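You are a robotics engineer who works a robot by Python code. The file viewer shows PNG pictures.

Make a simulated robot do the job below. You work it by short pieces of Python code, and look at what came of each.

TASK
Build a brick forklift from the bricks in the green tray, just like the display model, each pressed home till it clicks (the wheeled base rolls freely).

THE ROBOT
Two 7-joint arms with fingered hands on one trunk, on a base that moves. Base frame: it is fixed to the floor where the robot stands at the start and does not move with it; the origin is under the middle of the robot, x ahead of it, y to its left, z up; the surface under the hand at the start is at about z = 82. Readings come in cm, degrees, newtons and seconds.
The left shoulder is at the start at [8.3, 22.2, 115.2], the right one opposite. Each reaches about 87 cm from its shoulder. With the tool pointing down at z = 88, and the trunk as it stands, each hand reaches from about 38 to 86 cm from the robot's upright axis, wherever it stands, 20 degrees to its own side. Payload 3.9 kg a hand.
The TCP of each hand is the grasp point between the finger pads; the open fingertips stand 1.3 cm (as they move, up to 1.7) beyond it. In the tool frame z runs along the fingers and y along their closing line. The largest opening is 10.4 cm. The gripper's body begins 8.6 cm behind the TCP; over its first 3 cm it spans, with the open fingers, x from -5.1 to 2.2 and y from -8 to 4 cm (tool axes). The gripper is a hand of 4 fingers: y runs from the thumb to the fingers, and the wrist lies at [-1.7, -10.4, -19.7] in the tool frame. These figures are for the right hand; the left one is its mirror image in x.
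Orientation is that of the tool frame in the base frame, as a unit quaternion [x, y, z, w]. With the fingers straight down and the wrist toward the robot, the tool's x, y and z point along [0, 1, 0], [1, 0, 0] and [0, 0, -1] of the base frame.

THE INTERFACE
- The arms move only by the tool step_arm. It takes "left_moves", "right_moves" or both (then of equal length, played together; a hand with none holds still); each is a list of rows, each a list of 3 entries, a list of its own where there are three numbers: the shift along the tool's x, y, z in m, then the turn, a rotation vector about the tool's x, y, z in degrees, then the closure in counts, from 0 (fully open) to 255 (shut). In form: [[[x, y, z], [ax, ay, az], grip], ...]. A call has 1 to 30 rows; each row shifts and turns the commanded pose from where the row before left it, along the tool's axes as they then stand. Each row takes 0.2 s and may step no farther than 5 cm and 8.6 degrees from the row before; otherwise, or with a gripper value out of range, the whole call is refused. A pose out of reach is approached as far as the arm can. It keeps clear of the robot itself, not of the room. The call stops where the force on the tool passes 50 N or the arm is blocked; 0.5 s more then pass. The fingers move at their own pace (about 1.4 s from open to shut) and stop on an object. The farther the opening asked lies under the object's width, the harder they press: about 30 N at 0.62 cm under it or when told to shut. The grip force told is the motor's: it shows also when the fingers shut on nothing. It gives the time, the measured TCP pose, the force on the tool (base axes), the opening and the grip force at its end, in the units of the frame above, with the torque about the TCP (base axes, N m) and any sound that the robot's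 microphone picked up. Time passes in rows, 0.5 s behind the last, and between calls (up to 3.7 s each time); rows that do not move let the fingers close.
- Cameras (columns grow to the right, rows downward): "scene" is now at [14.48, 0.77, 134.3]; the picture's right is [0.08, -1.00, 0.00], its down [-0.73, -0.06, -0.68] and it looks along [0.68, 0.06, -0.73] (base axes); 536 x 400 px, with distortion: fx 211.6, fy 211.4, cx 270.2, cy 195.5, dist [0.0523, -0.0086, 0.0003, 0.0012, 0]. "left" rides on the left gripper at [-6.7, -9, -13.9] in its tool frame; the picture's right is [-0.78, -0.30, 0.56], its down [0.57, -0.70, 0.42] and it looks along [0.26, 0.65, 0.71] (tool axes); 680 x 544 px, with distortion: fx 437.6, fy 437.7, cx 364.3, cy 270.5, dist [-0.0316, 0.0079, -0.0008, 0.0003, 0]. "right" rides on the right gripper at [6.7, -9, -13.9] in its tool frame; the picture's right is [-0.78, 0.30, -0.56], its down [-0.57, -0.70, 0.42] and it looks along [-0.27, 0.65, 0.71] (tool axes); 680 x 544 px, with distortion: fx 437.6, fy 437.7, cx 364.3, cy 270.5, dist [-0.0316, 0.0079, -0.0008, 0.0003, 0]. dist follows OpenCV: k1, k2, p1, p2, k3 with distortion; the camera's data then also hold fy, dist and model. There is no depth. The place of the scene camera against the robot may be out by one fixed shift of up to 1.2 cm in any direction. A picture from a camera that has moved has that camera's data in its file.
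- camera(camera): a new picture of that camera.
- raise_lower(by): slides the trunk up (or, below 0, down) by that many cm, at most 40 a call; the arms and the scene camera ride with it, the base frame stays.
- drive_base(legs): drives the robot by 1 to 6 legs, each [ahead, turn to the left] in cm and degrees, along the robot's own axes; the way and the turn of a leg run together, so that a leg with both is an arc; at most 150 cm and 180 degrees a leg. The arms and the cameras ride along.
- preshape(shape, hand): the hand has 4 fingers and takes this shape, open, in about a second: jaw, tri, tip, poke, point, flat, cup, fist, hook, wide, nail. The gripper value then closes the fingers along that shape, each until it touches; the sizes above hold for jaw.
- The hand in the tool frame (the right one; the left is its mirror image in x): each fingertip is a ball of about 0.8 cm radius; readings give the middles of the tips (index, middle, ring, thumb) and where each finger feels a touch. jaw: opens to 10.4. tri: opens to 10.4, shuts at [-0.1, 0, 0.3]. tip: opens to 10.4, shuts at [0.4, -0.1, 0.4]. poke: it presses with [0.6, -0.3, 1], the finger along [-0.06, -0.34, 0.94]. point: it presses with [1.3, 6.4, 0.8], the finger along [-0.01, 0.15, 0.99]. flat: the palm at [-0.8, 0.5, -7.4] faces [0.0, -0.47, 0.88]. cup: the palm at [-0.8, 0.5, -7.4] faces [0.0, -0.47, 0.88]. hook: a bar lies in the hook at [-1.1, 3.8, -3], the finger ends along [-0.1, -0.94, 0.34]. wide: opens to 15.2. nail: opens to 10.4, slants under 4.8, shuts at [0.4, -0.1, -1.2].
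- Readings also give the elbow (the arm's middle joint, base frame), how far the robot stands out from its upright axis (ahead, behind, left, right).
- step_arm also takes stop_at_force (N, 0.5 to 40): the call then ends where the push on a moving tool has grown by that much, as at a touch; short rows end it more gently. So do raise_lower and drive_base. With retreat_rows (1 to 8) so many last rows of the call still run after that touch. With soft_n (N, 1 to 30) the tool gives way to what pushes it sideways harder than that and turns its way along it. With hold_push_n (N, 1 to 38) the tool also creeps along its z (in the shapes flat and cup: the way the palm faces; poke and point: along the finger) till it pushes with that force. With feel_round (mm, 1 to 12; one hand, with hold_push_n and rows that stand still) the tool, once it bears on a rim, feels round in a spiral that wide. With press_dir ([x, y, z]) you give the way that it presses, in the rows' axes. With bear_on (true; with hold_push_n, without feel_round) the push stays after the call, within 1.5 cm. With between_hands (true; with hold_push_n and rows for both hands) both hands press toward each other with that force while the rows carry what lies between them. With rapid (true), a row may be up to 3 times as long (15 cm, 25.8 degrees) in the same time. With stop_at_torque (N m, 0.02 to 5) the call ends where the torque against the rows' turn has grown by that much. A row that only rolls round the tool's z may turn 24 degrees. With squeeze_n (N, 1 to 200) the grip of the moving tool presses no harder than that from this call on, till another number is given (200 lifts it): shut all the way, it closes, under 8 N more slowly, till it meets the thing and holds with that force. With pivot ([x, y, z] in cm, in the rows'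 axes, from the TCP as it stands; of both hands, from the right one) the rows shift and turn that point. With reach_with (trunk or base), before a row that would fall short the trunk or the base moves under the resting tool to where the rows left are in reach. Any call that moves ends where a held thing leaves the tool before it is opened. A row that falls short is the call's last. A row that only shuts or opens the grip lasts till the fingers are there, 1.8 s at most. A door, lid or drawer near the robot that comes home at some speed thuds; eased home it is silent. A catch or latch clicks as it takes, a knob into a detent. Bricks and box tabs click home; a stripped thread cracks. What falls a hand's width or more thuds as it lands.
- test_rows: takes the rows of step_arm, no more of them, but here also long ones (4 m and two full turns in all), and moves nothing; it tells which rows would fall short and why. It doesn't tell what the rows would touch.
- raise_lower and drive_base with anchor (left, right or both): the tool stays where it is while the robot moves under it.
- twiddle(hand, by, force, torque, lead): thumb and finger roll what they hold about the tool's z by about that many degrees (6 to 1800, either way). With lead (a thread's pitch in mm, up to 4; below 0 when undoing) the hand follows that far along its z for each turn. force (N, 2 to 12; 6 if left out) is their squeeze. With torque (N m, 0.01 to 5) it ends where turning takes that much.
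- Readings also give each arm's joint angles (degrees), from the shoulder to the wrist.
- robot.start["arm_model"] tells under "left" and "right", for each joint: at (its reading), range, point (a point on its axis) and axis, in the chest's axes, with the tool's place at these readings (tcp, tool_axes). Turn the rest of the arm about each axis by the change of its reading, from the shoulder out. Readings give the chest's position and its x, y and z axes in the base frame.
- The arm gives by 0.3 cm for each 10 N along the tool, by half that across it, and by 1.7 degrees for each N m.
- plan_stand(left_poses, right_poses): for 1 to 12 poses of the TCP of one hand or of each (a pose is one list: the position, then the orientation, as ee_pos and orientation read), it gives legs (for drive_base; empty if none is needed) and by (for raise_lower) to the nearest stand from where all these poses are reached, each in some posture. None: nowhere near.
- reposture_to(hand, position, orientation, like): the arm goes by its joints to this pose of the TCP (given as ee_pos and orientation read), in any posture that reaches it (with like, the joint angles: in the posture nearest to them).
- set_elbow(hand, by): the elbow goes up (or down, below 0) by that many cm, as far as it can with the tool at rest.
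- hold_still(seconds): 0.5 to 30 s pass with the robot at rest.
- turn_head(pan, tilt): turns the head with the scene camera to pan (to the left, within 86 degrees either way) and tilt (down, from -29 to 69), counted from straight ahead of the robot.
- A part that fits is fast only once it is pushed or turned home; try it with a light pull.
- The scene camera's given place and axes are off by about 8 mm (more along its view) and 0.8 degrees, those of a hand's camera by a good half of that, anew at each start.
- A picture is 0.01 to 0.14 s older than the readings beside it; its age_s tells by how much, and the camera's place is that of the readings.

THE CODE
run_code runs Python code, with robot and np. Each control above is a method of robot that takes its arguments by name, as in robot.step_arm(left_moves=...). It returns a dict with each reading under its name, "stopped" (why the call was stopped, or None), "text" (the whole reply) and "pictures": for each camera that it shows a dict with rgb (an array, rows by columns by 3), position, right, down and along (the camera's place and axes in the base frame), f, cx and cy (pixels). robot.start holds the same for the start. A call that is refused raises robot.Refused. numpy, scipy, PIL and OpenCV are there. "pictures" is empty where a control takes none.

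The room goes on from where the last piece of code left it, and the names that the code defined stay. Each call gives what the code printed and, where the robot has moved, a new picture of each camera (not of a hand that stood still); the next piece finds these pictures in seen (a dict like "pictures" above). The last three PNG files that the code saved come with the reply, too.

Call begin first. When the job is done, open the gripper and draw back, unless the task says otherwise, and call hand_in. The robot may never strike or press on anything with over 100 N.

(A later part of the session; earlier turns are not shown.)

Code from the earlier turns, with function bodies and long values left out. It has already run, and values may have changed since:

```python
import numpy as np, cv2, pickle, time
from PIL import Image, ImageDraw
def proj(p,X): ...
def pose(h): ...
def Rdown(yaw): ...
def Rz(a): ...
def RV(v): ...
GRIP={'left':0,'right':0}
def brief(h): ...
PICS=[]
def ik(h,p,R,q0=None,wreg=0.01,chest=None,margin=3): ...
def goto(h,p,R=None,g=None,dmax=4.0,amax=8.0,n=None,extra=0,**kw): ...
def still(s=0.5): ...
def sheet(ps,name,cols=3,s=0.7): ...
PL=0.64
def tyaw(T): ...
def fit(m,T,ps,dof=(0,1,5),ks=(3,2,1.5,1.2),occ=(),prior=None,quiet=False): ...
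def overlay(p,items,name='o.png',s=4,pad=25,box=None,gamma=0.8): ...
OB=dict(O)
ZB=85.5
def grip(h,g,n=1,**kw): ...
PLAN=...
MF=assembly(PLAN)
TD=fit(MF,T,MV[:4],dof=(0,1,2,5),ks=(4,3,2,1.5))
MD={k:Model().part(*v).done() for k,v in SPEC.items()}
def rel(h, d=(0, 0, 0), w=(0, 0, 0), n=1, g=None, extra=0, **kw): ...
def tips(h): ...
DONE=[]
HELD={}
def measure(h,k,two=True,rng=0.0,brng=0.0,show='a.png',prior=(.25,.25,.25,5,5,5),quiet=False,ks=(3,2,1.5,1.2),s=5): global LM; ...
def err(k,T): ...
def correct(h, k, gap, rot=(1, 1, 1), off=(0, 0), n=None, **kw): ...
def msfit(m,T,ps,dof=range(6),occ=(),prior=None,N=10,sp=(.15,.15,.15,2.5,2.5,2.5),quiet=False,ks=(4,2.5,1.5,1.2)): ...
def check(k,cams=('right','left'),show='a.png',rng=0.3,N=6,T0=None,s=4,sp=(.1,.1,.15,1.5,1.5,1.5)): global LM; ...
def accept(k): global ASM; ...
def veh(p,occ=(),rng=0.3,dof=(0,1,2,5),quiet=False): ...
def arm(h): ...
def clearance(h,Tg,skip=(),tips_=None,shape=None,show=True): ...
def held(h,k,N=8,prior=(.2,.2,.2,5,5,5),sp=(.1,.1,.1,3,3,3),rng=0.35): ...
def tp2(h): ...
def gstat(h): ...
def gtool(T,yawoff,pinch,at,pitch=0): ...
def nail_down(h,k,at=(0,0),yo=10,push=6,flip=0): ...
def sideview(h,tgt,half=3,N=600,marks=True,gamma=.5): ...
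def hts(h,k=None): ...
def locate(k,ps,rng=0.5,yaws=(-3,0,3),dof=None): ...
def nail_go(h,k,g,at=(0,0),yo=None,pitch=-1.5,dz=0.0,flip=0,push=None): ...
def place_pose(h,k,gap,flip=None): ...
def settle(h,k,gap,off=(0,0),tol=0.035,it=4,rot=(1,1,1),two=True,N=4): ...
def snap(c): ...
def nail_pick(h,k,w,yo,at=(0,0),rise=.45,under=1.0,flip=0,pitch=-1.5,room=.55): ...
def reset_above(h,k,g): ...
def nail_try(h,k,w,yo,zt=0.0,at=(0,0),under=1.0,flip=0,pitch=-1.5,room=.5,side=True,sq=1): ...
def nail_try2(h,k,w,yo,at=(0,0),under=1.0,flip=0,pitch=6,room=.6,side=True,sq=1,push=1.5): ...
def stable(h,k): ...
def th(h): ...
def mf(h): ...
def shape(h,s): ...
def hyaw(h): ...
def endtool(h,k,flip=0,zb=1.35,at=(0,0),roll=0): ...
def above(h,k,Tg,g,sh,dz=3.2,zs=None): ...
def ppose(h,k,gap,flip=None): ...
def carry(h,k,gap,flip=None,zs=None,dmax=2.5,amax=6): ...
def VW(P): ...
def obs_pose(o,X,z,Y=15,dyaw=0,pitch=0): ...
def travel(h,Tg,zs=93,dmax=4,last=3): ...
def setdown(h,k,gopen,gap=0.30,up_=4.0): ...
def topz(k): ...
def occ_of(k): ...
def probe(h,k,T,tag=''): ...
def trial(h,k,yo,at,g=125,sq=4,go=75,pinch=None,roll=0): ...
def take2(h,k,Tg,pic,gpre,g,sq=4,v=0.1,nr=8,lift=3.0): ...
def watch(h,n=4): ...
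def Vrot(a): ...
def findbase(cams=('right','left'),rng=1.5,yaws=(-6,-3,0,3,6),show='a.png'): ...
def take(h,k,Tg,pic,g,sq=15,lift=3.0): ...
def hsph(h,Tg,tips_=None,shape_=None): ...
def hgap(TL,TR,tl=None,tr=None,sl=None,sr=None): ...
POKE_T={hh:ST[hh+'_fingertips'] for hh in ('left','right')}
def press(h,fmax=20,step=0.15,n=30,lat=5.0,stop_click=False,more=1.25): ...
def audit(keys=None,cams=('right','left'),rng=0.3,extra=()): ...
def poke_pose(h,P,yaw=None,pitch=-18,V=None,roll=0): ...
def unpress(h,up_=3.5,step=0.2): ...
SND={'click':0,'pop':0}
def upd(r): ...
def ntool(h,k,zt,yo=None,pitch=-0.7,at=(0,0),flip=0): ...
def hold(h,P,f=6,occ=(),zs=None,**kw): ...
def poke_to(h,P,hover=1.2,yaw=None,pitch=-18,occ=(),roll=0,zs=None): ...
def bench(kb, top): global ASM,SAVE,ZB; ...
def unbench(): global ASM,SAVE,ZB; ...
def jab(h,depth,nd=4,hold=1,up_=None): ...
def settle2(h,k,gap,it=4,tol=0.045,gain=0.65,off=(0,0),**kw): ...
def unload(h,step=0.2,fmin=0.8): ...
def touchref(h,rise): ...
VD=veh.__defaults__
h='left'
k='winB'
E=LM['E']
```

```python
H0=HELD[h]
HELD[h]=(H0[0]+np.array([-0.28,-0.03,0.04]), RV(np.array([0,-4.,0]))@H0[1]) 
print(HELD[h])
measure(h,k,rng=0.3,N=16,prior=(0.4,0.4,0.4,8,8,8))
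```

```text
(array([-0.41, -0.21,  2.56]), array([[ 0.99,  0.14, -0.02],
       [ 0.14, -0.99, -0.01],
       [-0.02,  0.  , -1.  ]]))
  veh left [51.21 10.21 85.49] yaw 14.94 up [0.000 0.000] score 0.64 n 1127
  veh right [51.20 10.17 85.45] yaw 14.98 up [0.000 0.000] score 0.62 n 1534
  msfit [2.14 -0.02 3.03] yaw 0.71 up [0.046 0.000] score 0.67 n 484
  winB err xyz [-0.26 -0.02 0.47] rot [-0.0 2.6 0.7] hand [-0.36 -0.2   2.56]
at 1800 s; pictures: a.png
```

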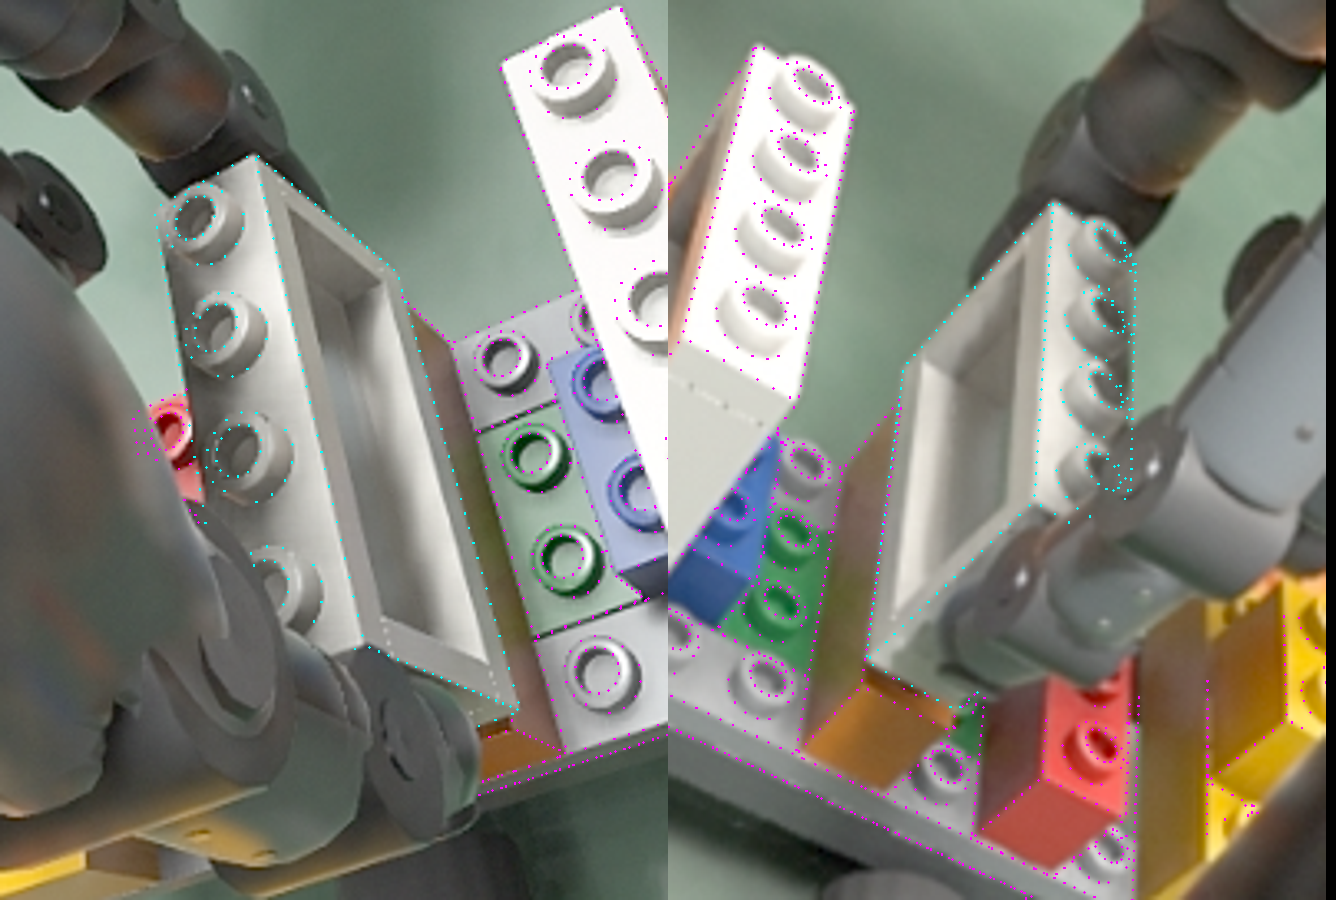

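```python
correct(h,k,0.6); still(0.5); measure(h,k,quiet=True,N=10)
for i in range(4):
    E=LM['E']
    if np.abs(E[0][:2]).max()<0.05 and abs(E[0][2]-0.48)<0.1: break
    correct(h,k,0.48); still(0.5); measure(h,k,quiet=True,N=8)
press(h,fmax=3,step=0.08,n=10,stop_click=True)
measure(h,k,quiet=True,N=12,rng=0.2)
print(OB['base'][0])
```

```text
winB err xyz [-0.17 0.03 0.51] rot [-0.1 1.0 0.1] hand [-0.4  -0.21  2.57]
  winB err xyz [0.01 0.03 0.49] rot [0.1 0.3 0.1] hand [-0.4  -0.21  2.58]
   press 91.01:0.1 90.90:0.3 90.86:2.4 90.85:2.7 90.83:3.8
  winB err xyz [0.02 0.01 0.34] rot [0.1 0.1 0.1] hand [-0.4  -0.21  2.54]
[51.37 10.24 85.5 ]
at 1806 s; pictures: scene, left, a.png
```

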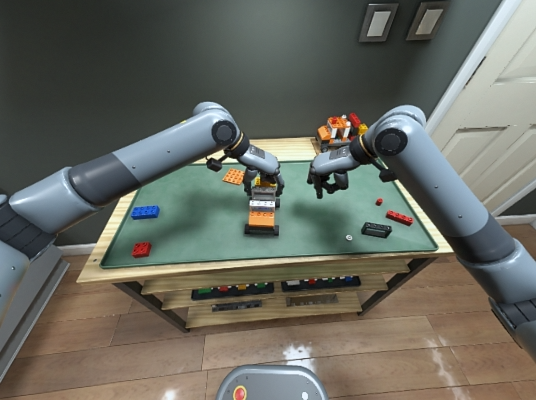

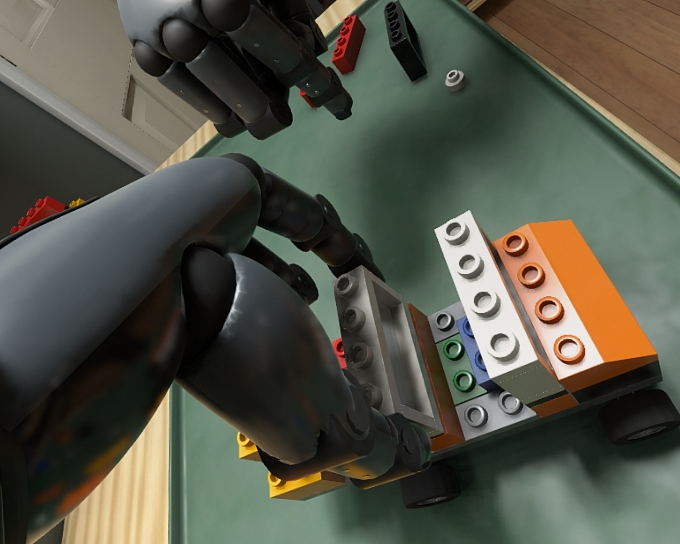

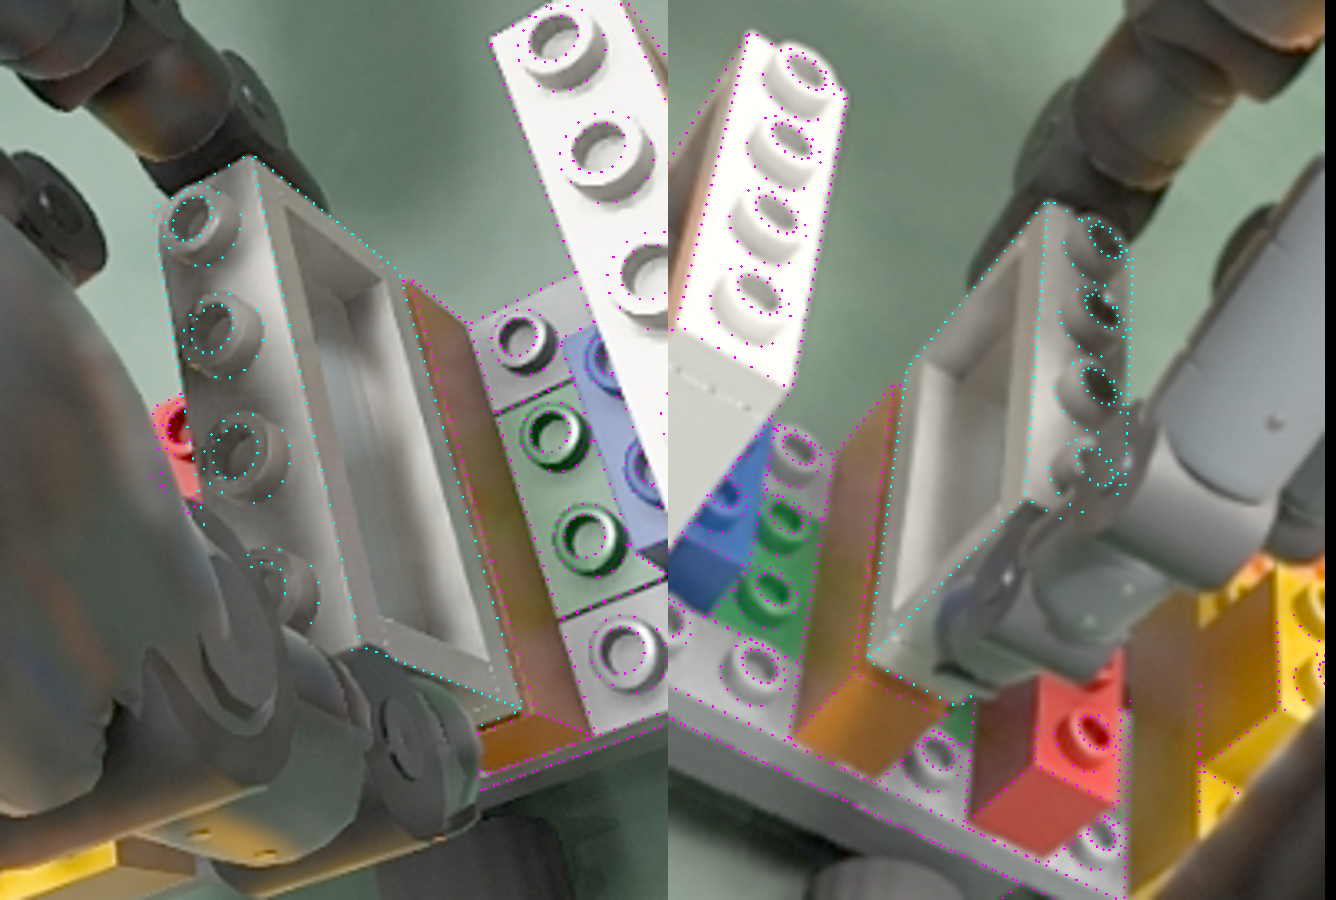

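```python
press(h,fmax=7.5,step=0.1,n=6,stop_click=True)
measure(h,k,quiet=True,N=10,rng=0.2)
E=LM['E']
if np.abs(E[0][:2]).max()<0.1 and np.abs(E[1]).max()<3.5:
    press(h,fmax=14,step=0.1,n=16,stop_click=True)
    gstat(h)
    measure(h,k,quiet=True,N=10,rng=0.2)
print(SND,OB['base'][0])
```

```text
press 90.80:5.9 90.79:6.3 90.81:8.0
  winB err xyz [0.02 0.01 0.31] rot [0.1 -0.3 0.1] hand [-0.38 -0.21  2.51]
   >> ['heard: click']
   press 90.68:8.5 90.66:9.4 90.56:8.8 90.53:9.0 90.46:10.0(-0.4,1.5) CLICK
   g 165 w 5.88 gf 14.9 z 90.46 [[-0.98, 3.43, 0.46], [0.16, -3.96, 0.27]] [[-0.86, 2.93, 0.39], None, None, [0.06, -3.38, 0.33]] [-0.42, 1.52, 10.03]
  winB err xyz [0.01 0.02 0.01] rot [0.1 -0.1 -0.1] hand [-0.39 -0.24  2.46]
{'click': 16, 'pop': 2} [51.41 10.31 85.5 ]
at 1811 s; pictures: scene, left, a.png
```

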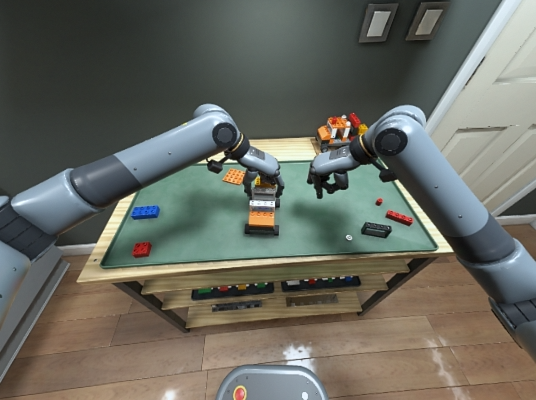

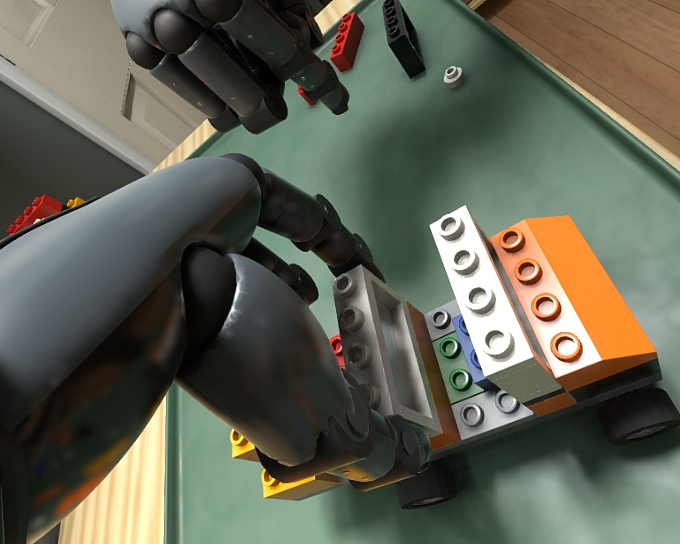

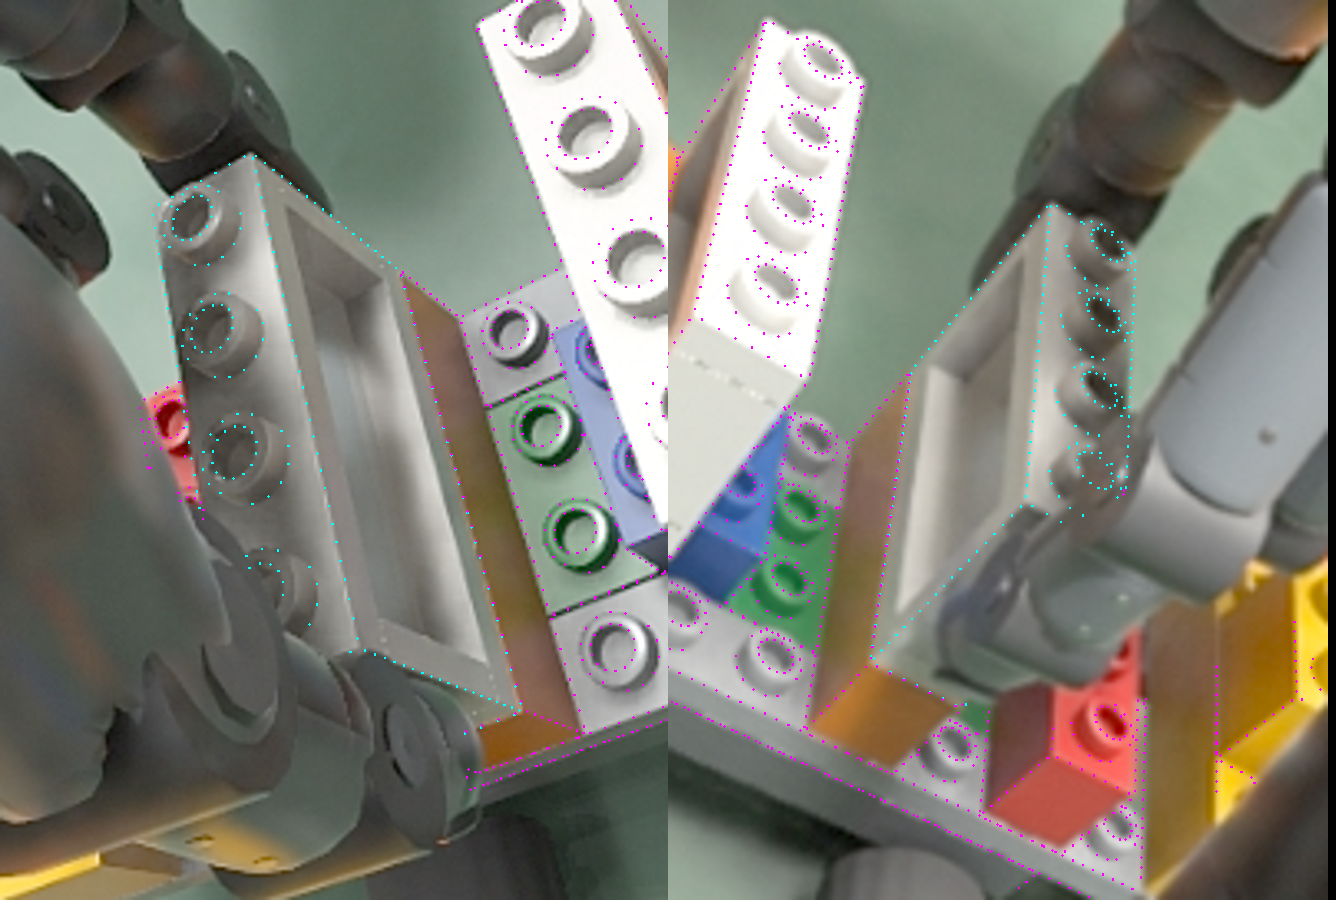

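```python
press(h,fmax=12.0,step=0.1,n=4)
unload(h,step=0.15)
grip(h,125,n=3); grip(h,60,n=4); gstat(h)
rel(h,(0,0,5),n=5); still(0.5)
accept('winB')
audit(['winA','winB','orangeL','redA','slope'])
print(SND)
```

```text
press 90.45:10.6 90.43:12.3
   unload 11.4 9.3 6.8 4.7 2.8 0.9 -1.3
   g 60 w 8.15 gf 0.1 z 90.79 [[-1.06, 4.61, 0.44], [-0.16, -4.88, 0.35]] None [0.04, -0.13, -0.55]
done: ['blue12', 'forkC', 'orangeR', 'black24', 'slope', 'green', 'forkL', 'orangeL', 'redA', 'yellow24', 'yellow22', 'black14', 'winA', 'winB']
  veh right [51.40 10.18 85.62] yaw 15.21 up [0.000 0.000] score 0.63 n 1958
  veh left [51.44 10.17 85.53] yaw 15.22 up [0.000 0.000] score 0.64 n 1650
  winA      [ 0.01 -0.    0.  ] [-0.1 -0.5 -0.1] score 0.67 n 498
  winB      [-0.01  0.01  0.01] [-0.   0.  -0.1] score 0.77 n 555
  orangeL   [ 0.02 -0.02  0.  ] [-0.5 -0.8 -0.1] score 0.81 n 202
  redA      [0.01 0.04 0.05] [ 0.5 -0.7  0.2] score 0.65 n 324
  slope     [ 0.02  0.   -0.01] [ 0.2 -0.4 -0. ] score 0.70 n 568
{'click': 16, 'pop': 2}
at 1823 s; pictures: scene, left
```

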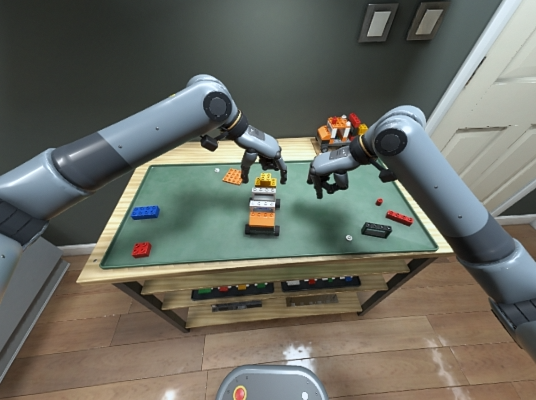

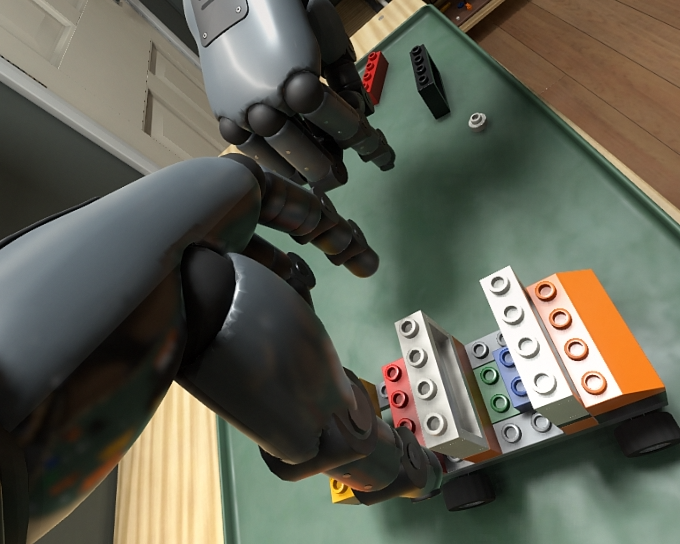

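```python
import types
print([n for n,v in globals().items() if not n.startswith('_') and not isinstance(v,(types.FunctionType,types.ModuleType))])
print(len(PICS), type(PICS))
import os
print(os.listdir('.')[:80])
```

```text
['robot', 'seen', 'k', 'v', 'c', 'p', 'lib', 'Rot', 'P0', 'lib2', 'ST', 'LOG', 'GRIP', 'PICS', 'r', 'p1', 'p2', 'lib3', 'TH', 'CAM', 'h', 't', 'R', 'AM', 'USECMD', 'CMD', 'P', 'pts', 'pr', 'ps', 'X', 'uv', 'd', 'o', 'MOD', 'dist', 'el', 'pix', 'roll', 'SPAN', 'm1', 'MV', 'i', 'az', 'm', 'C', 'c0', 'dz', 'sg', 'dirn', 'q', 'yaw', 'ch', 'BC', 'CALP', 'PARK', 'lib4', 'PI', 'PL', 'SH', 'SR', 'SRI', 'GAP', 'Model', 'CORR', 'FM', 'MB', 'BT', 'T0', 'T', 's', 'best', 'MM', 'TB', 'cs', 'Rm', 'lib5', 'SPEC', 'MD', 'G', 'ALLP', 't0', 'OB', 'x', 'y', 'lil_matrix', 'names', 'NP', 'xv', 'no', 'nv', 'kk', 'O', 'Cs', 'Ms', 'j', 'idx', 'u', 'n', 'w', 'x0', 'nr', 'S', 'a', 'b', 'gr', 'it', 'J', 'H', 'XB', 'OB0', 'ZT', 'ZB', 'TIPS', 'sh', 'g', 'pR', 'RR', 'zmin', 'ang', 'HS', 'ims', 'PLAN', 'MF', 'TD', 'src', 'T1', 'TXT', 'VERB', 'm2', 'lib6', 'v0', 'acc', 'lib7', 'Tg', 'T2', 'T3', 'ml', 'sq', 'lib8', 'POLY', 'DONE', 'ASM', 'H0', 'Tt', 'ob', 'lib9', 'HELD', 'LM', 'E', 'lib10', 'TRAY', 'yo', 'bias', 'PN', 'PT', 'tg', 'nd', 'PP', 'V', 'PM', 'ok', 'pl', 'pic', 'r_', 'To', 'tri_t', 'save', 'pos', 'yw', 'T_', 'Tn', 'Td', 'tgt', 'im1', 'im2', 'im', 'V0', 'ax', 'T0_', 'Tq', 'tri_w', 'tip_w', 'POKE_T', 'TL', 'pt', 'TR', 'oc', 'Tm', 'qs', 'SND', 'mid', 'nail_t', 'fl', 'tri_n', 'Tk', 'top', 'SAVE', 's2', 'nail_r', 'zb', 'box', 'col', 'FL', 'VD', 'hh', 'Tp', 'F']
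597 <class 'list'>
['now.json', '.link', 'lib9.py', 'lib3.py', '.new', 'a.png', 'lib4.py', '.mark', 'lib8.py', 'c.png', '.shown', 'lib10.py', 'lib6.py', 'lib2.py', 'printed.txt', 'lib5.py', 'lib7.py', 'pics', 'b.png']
at 1823 s; pictures: none, as the robot has not moved
```

```python
print(TD, type(MF), VD if not hasattr(VD,'shape') else VD.shape)
c0=np.array([94.5,-4.4,90])
cand=[]
for i,p in enumerate(PICS):
    d=c0-np.array(p['position']); dist=np.linalg.norm(d)
    uv=proj(p,c0[None])
    uv=np.array(uv[0] if isinstance(uv,tuple) else uv).ravel()
    if dist<36 and 60<uv[0]<620 and 60<uv[1]<480 and d@np.array(p['along'])>0: cand.append((i,round(dist,1),np.round(p['position']).tolist(),np.round(uv[:2]).tolist()))
for c in cand: print(c)
```

```text
(array([94.51, -4.44, 85.74]), array([[ 0.41,  0.91,  0.  ],
       [-0.91,  0.41,  0.  ],
       [ 0.  ,  0.  ,  1.  ]])) <class 'Model'> ((), 0.3, (0, 1, 2, 5), False)
(4, np.float64(25.4), [74.0, -16.0, 100.0], [138.0, 324.0])
(5, np.float64(32.9), [74.0, -25.0, 105.0], [165.0, 246.0])
(6, np.float64(29.8), [85.0, -13.0, 117.0], [145.0, 226.0])
(7, np.float64(28.1), [73.0, 2.0, 107.0], [253.0, 101.0])
at 1823 s; pictures: none, as the robot has not moved
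```

```python
ims=[]
for i in (4,5,6,7):
    p=PICS[i]
    T=fit(MF,TD,[p],dof=(0,1,2,5),quiet=True)
    T=T[0] if isinstance(T[0],tuple) else T
    im=overlay(p,[(MF,T)],'o.png',s=5,pad=12)
    ims.append(np.asarray(Image.open('o.png')))
sheet(ims[:2],'a.png',cols=2,s=0.9); sheet(ims[2:],'b.png',cols=2,s=0.9)
os.remove('o.png')
```

```text
at 1823 s; pictures: a.png, b.png
```

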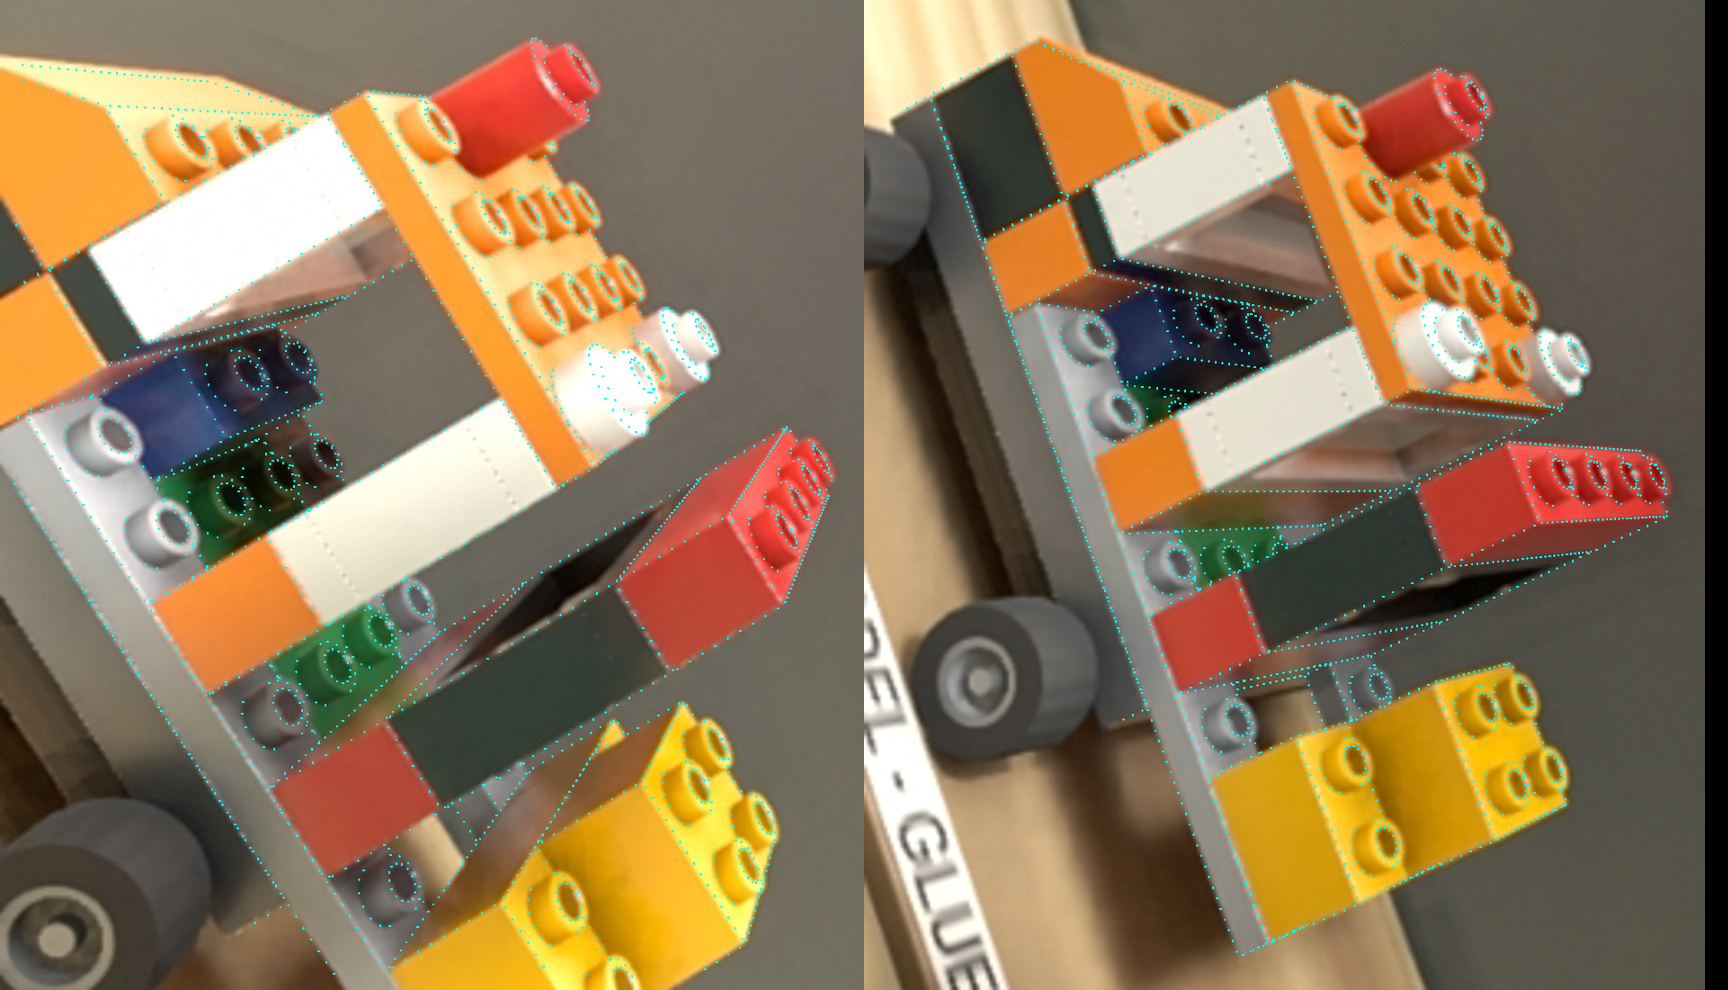

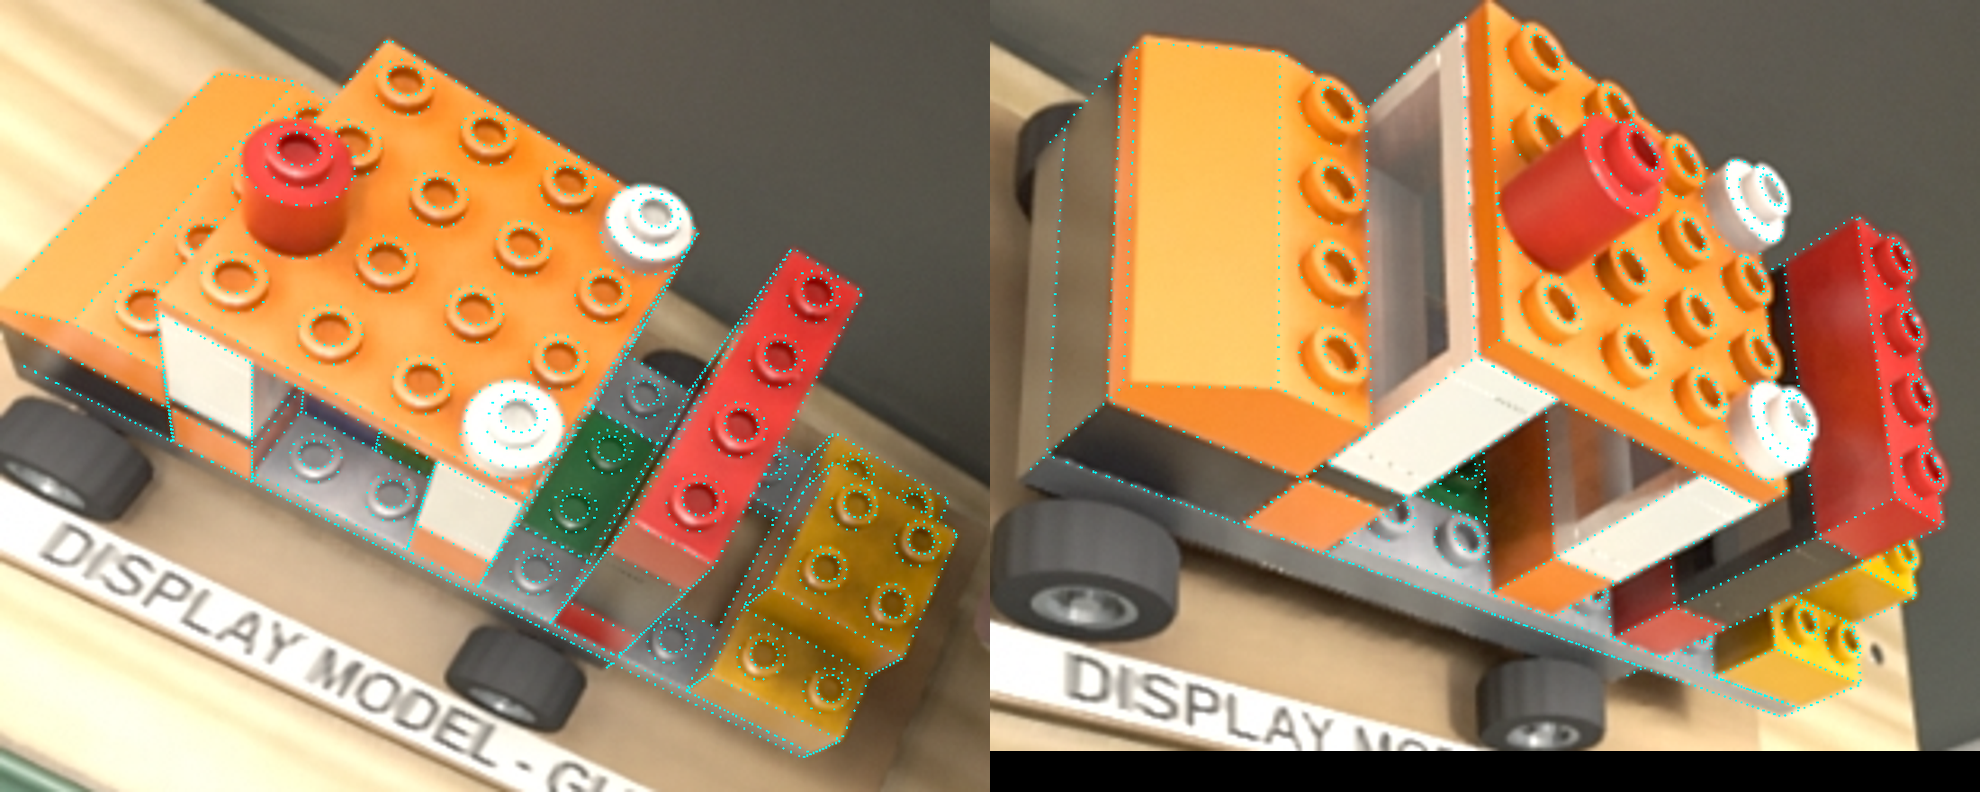

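```python
print(hasattr(MD['redround'],'__dict__') and {a:(getattr(v,'shape',type(v))) for a,v in MD['redround'].__dict__.items()})
# left observer beside the roof
Tr=OB['roof']
To=(np.array([62.5,40.0,90.0]),Rdown(-75))
rel('left',(0,0,3),n=2)
shape('left','poke')
travel('left',To,zs=98)
still(0.5)
locate('roof',[snap('left')])
h='right';k='redround'
OB[k]=(OB[k][0],Rz(20))
PR=(-0.08,0.08,0.35)
Tg=gtool(OB[k],0,PR,(0,0,1.4))
pic=above(h,k,Tg,180,'tri',dz=3.2,zs=95)
OB[k]=(OB[k][0],Rz(20))
Tg=gtool(OB[k],0,PR,(0,0,1.4))
tips(h); clearance(h,Tg,skip=(k,))
```

```text
{'boxes': <class 'list'>, 'cyls': <class 'list'>, 'P': (90, 3), 'T': (90, 3), 'K': (90,), 'N': (90, 3), 'slopes': <class 'list'>}
   >> ['left hand out of reach, approached as far as the arm can: row 8 (row 8: the arm is stretched; short by 2.8 cm and 1.0 degrees)']
   >> ['left hand out of reach, approached as far as the arm can: row 1 (row 1: the arm is stretched; short by 2.0 cm and 0.0 degrees)']
   roof [64.73 25.45 82.30] yaw -0.75 up [0.000 0.000] score 0.72 n 595
   redround [67.76 -21.45 82.28] yaw 20.00 up [0.000 0.000] score 0.61 n 61
right t 1836.7 p [ 67.65 -21.43  87.3 ] yaw 19.9 z [-0.005, -0.007, -1.0] F [0.2, -0.5, -0.5] M [0.0, -0.01, 0.01] w 3.01 gf 0.0 stop None
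   tips [[0.93, 2.28, 0.42], [-1.18, 2.27, 0.4], [-2.98, -0.7, -5.4], [0.04, -2.35, 0.32]]
   clear [(0.27, 'redB'), (6.13, 'winK'), (6.84, 'rim')]
at 1837 s; pictures: scene, right, left, a.png
```

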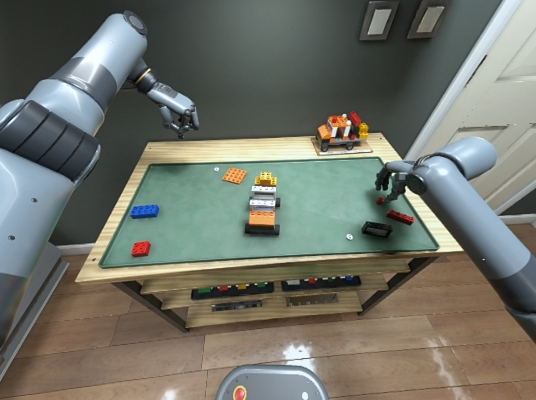

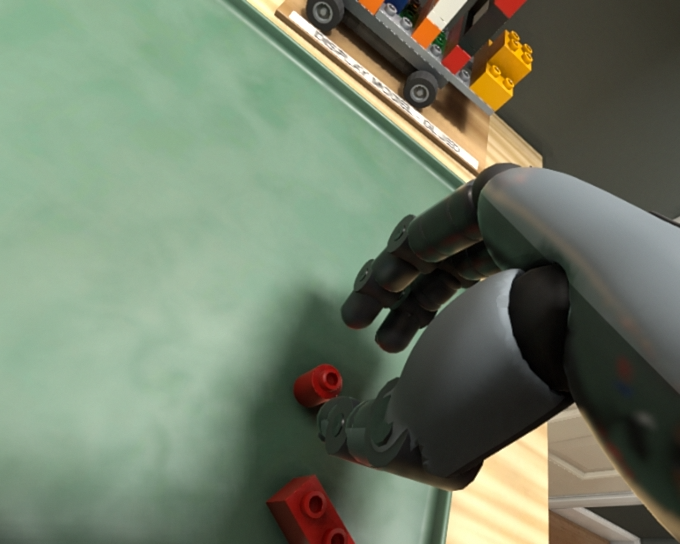

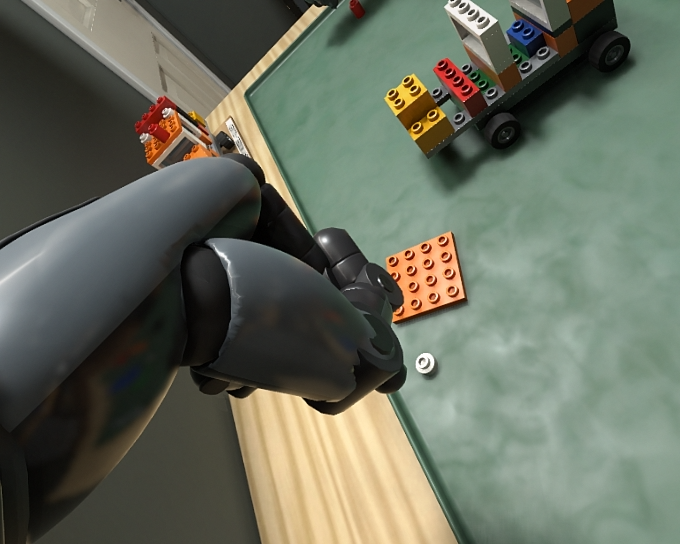

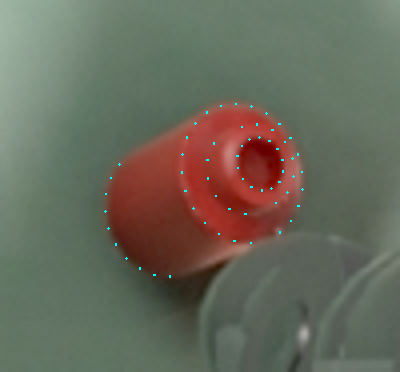

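```python
brief('left')
for pos,yw in (((57,37,89.5),-50),((58,38,89.5),-55),((56,36,89.5),-45)):
    r=ik('left',np.array(pos,float),Rdown(yw)); print(pos,yw,r if not isinstance(r,tuple) else [np.round(x,2) for x in r])
for yw in (0,-10,-20):
    clearance(h,gtool((OB[k][0],Rz(yw)),0,PR,(0,0,1.4)),skip=(k,))
```

```text
left t 1836.7 p [61.54 37.5  97.38] yaw -74.3 z [0.002, 0.002, -1.0] F [-0.6, -0.1, 0.7] M [-0.02, -0.01, 0.02] w 0.0 gf 0.1 stop None
(57, 37, 89.5) -50 [array([ 49.09,  56.8 , -34.31,  77.3 ,  96.88, -74.47, -47.94]), np.float64(0.07)]
(58, 38, 89.5) -55 [array([ 53.87,  53.67, -36.04,  68.14,  99.02, -78.47, -56.57]), np.float64(0.06)]
(56, 36, 89.5) -45 [array([ 44.27,  58.8 , -31.73,  85.23,  93.25, -71.47, -39.41]), np.float64(0.07)]
   clear [(1.3, 'redB'), (6.02, 'rim'), (6.1, 'winK')]
   clear [(1.89, 'redB'), (5.69, 'rim'), (6.25, 'winK')]
   clear [(2.45, 'redB'), (5.43, 'rim'), (6.49, 'winK')]
at 1837 s; pictures: none, as the robot has not moved
```

```python
travel('left',(np.array([56.5,36.5,89.5]),Rdown(-47)),zs=96)
still(0.5); brief('left')
OB[k]=(OB[k][0],Rz(-10))
Tg=gtool(OB[k],0,PR,(0,0,1.4))
pic=above(h,k,Tg,185,'tri',dz=2.8,zs=87)
OB[k]=(OB[k][0],Rz(-10))
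Tg=gtool(OB[k],0,PR,(0,0,1.4))
take(h,k,Tg,pic,255,sq=10)
```

```text
left t 1839.9 p [56.45 36.37 89.5 ] yaw -47.1 z [-0.002, -0.005, -1.0] F [0.5, -0.6, 0.5] M [0.01, 0.0, 0.0] w 0.0 gf 0.0 stop None
   redround [67.77 -21.51 82.28] yaw -10.00 up [0.000 0.000] score 0.60 n 58
right t 1843.1 p [ 67.72 -21.23  86.99] yaw -10.1 z [-0.006, -0.008, -1.0] F [0.4, -0.1, 0.0] M [0.01, -0.03, -0.02] w 2.82 gf 0.0 stop None
   heights [1.27 1.25 7.04 1.37] [0.17, -0.08, 0.75]
   closed [-0.3, 0.6, 0.3] 6.8 [1.29 1.23 7.25 1.32]
   g 255 w 0.73 gf 10.3 z 86.89 [[0.85, 0.96, 0.39], [-1.11, 0.83, 0.24], [0.0, -1.39, 0.28]] [[0.43, 0.58, 0.37], [-0.7, 0.43, 0.41], None, [-0.02, -0.76, 0.25]] [-0.08, -0.17, 0.31]
  msfit [67.76 -21.74 85.02] yaw -10.06 up [0.064 0.005] score 0.57 n 26
   in hand [-0.28  0.12  1.92] tilt 3.7 0.3 w 0.73 10.3
   slid 0.27
at 1848 s; pictures: scene, right, left, a.png
```

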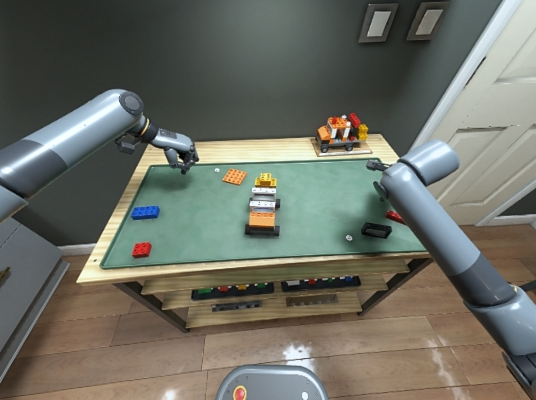

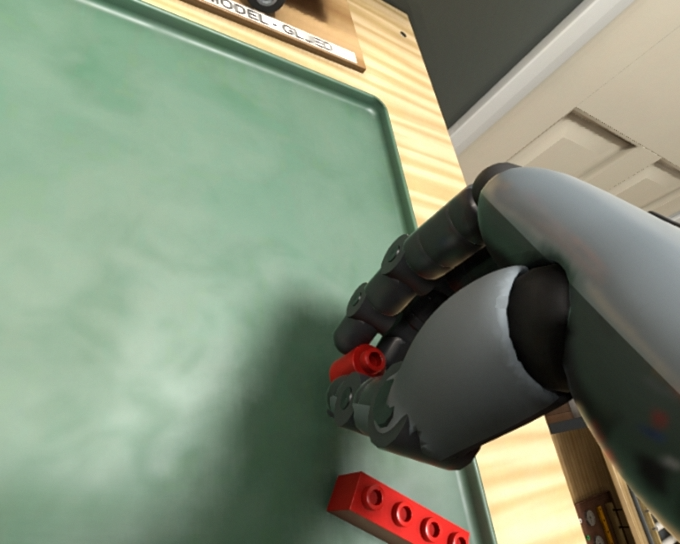

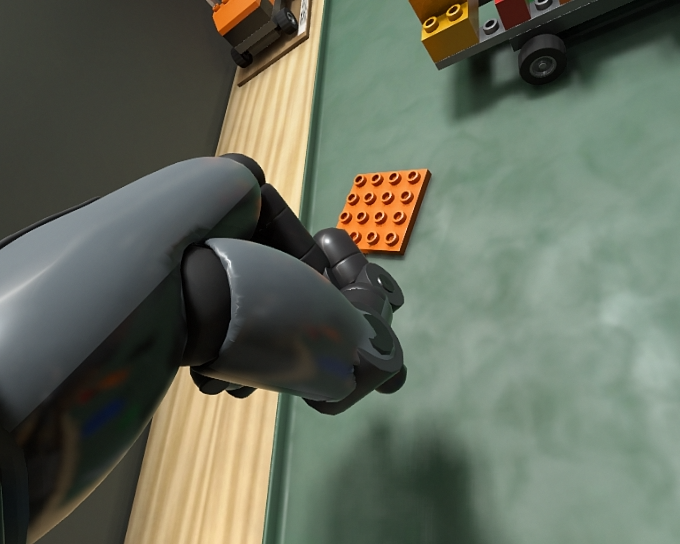

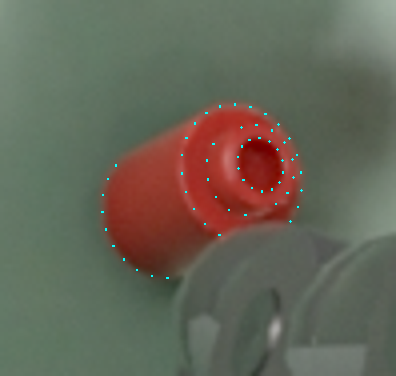

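```python
tips('left'); print(POKE_T, GRIP)
Tr=OB['roof']; Pst=Tr[0]+Tr[1]@np.array([-2.4,-0.8,PL])
print(Pst)
for yw in (10,18,30,45):
    TR=(Pst+np.array([0,0,1.7+1.0]),Rdown(yw))
    r=ik('right',TR[0],TR[1])
    print(yw,hgap(pose('left'),TR),np.round(r[0]),round(r[1],2))
    clearance('right',TR,skip=('roof','redround'))
```

```text
tips [[-0.51, -1.47, -0.41], [1.08, -0.37, -4.57], [2.98, -0.72, -5.4], [-1.83, 1.66, -3.98]]
{'left': [[-0.63, -0.28, 0.25], [1.14, -0.24, -3.98], [3.0, -0.7, -5.05], [-1.74, 0.2, -3.39]], 'right': [[0.82, 0.03, 0.3], [-1.09, -0.46, -4.47], [-2.93, -0.72, -5.42], [0.72, -0.35, -4.04]]} {'left': 0, 'right': 255}
[62.38 24.78 82.92]
10 2.0701477536457196 [ 61. -10. -45.  50.   6. -78.  67.] 0.08
   clear [(5.01, '*yellow24'), (5.48, '*forkL'), (5.69, 'whiteL')]
18 3.4624634041453763 [ 59.  -8. -45.  55.   8. -76.  59.] 0.07
   clear [(5.29, '*yellow24'), (5.56, 'whiteL'), (5.74, '*forkL')]
30 5.489486968636585 [ 57.  -5. -44.  59.  13. -71.  46.] 0.06
   clear [(5.44, 'whiteL'), (5.79, '*yellow24'), (6.23, '*forkL')]
45 5.853769585685005 [ 57.  -2. -42.  61.  21. -67.  29.] 0.06
   clear [(5.42, 'whiteL'), (5.59, '*yellow24'), (5.73, '*forkL')]
at 1848 s; pictures: none, as the robot has not moved
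```

```python
shape('left','jaw'); shape('left','poke'); tips('left')
locate('roof',[snap('left')])
HELD['right']=(np.array([-0.1,-0.05,1.72]),pose('right')[1].T@Rz(tyaw((0,pose('right')[1]))-90))
print(HELD['right'])
Tr=OB['roof']; Pst=Tr[0]+Tr[1]@np.array([-2.4,-0.8,PL])
Rg=Rdown(30)
rel('right',(0,0,4),n=3)
goto('right',np.array([68,-15,97.5]),Rdown(10),dmax=3,amax=6)
goto('right',np.array([64,22,97.5]),Rg,dmax=3.5,amax=6)
goto('right',Pst+np.array([0,0,1.72+2.0]),Rg,dmax=2,amax=6)
still(0.5); gstat('right'); brief('right')
```

```text
tips [[-0.65, -0.79, -0.01], [1.11, -0.34, -4.05], [3.02, -0.73, -5.1], [-1.75, 0.23, -3.54]]
   roof [64.85 25.44 82.31] yaw -0.64 up [0.000 0.000] score 0.72 n 639
(array([-0.1 , -0.05,  1.72]), array([[-0.  ,  1.  ,  0.01],
       [ 1.  ,  0.  , -0.  ],
       [-0.  ,  0.01, -1.  ]]))
   g 255 w 0.65 gf 9.9 z 86.32 [[0.85, 0.96, 0.39], [-1.16, 0.92, 0.42], [0.01, -1.41, 0.17]] [[0.41, 0.56, 0.42], [-0.69, 0.55, 0.38], None, [-0.09, -0.83, 0.31]] [-0.41, 0.26, -0.4]
right t 1858.7 p [62.47 24.95 86.32] yaw 30.2 z [-0.003, 0.006, -1.0] F [-1.2, 0.2, 0.3] M [0.0, -0.03, 0.0] w 0.65 gf 9.9 stop None
at 1859 s; pictures: scene, right
```

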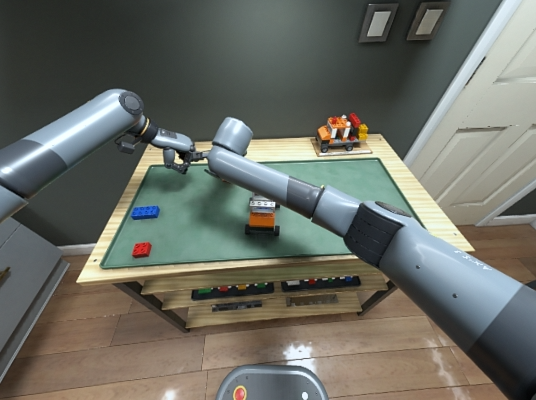

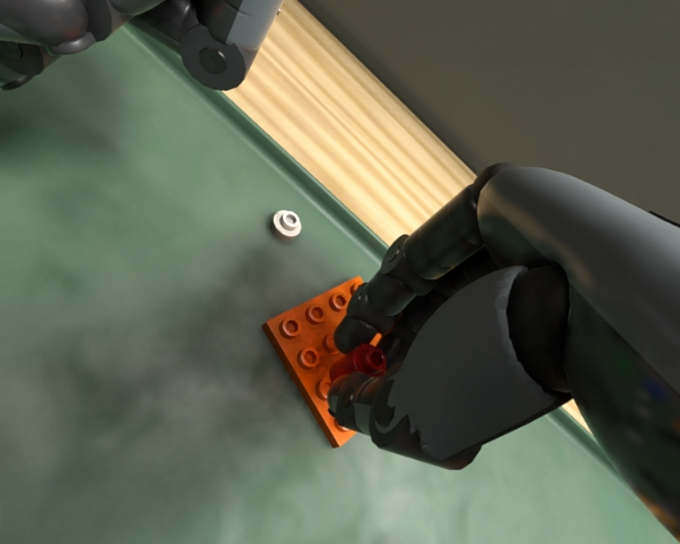

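```python
bench('roof',{'redround':(-2.4,-0.8,1,0)})
print(ZB, PLAN['redround'], DONE)
measure(h,k,rng=0.3,brng=0.2,s=7)
```

```text
82.29 (-2.4, -0.8, 1, 0) []
  veh right [64.76 25.52 82.30] yaw -0.70 up [0.000 0.000] score 0.70 n 231
  veh left [64.81 25.46 82.35] yaw -0.65 up [0.000 0.000] score 0.69 n 441
  msfit [-2.27 -0.67 2.40] yaw 30.98 up [0.030 0.013] score 0.48 n 85
  redround err xyz [0.13 0.13 1.76] rot [-0.7 1.7 0.0] hand [-0.14  0.    1.62]
at 1859 s; pictures: a.png
```

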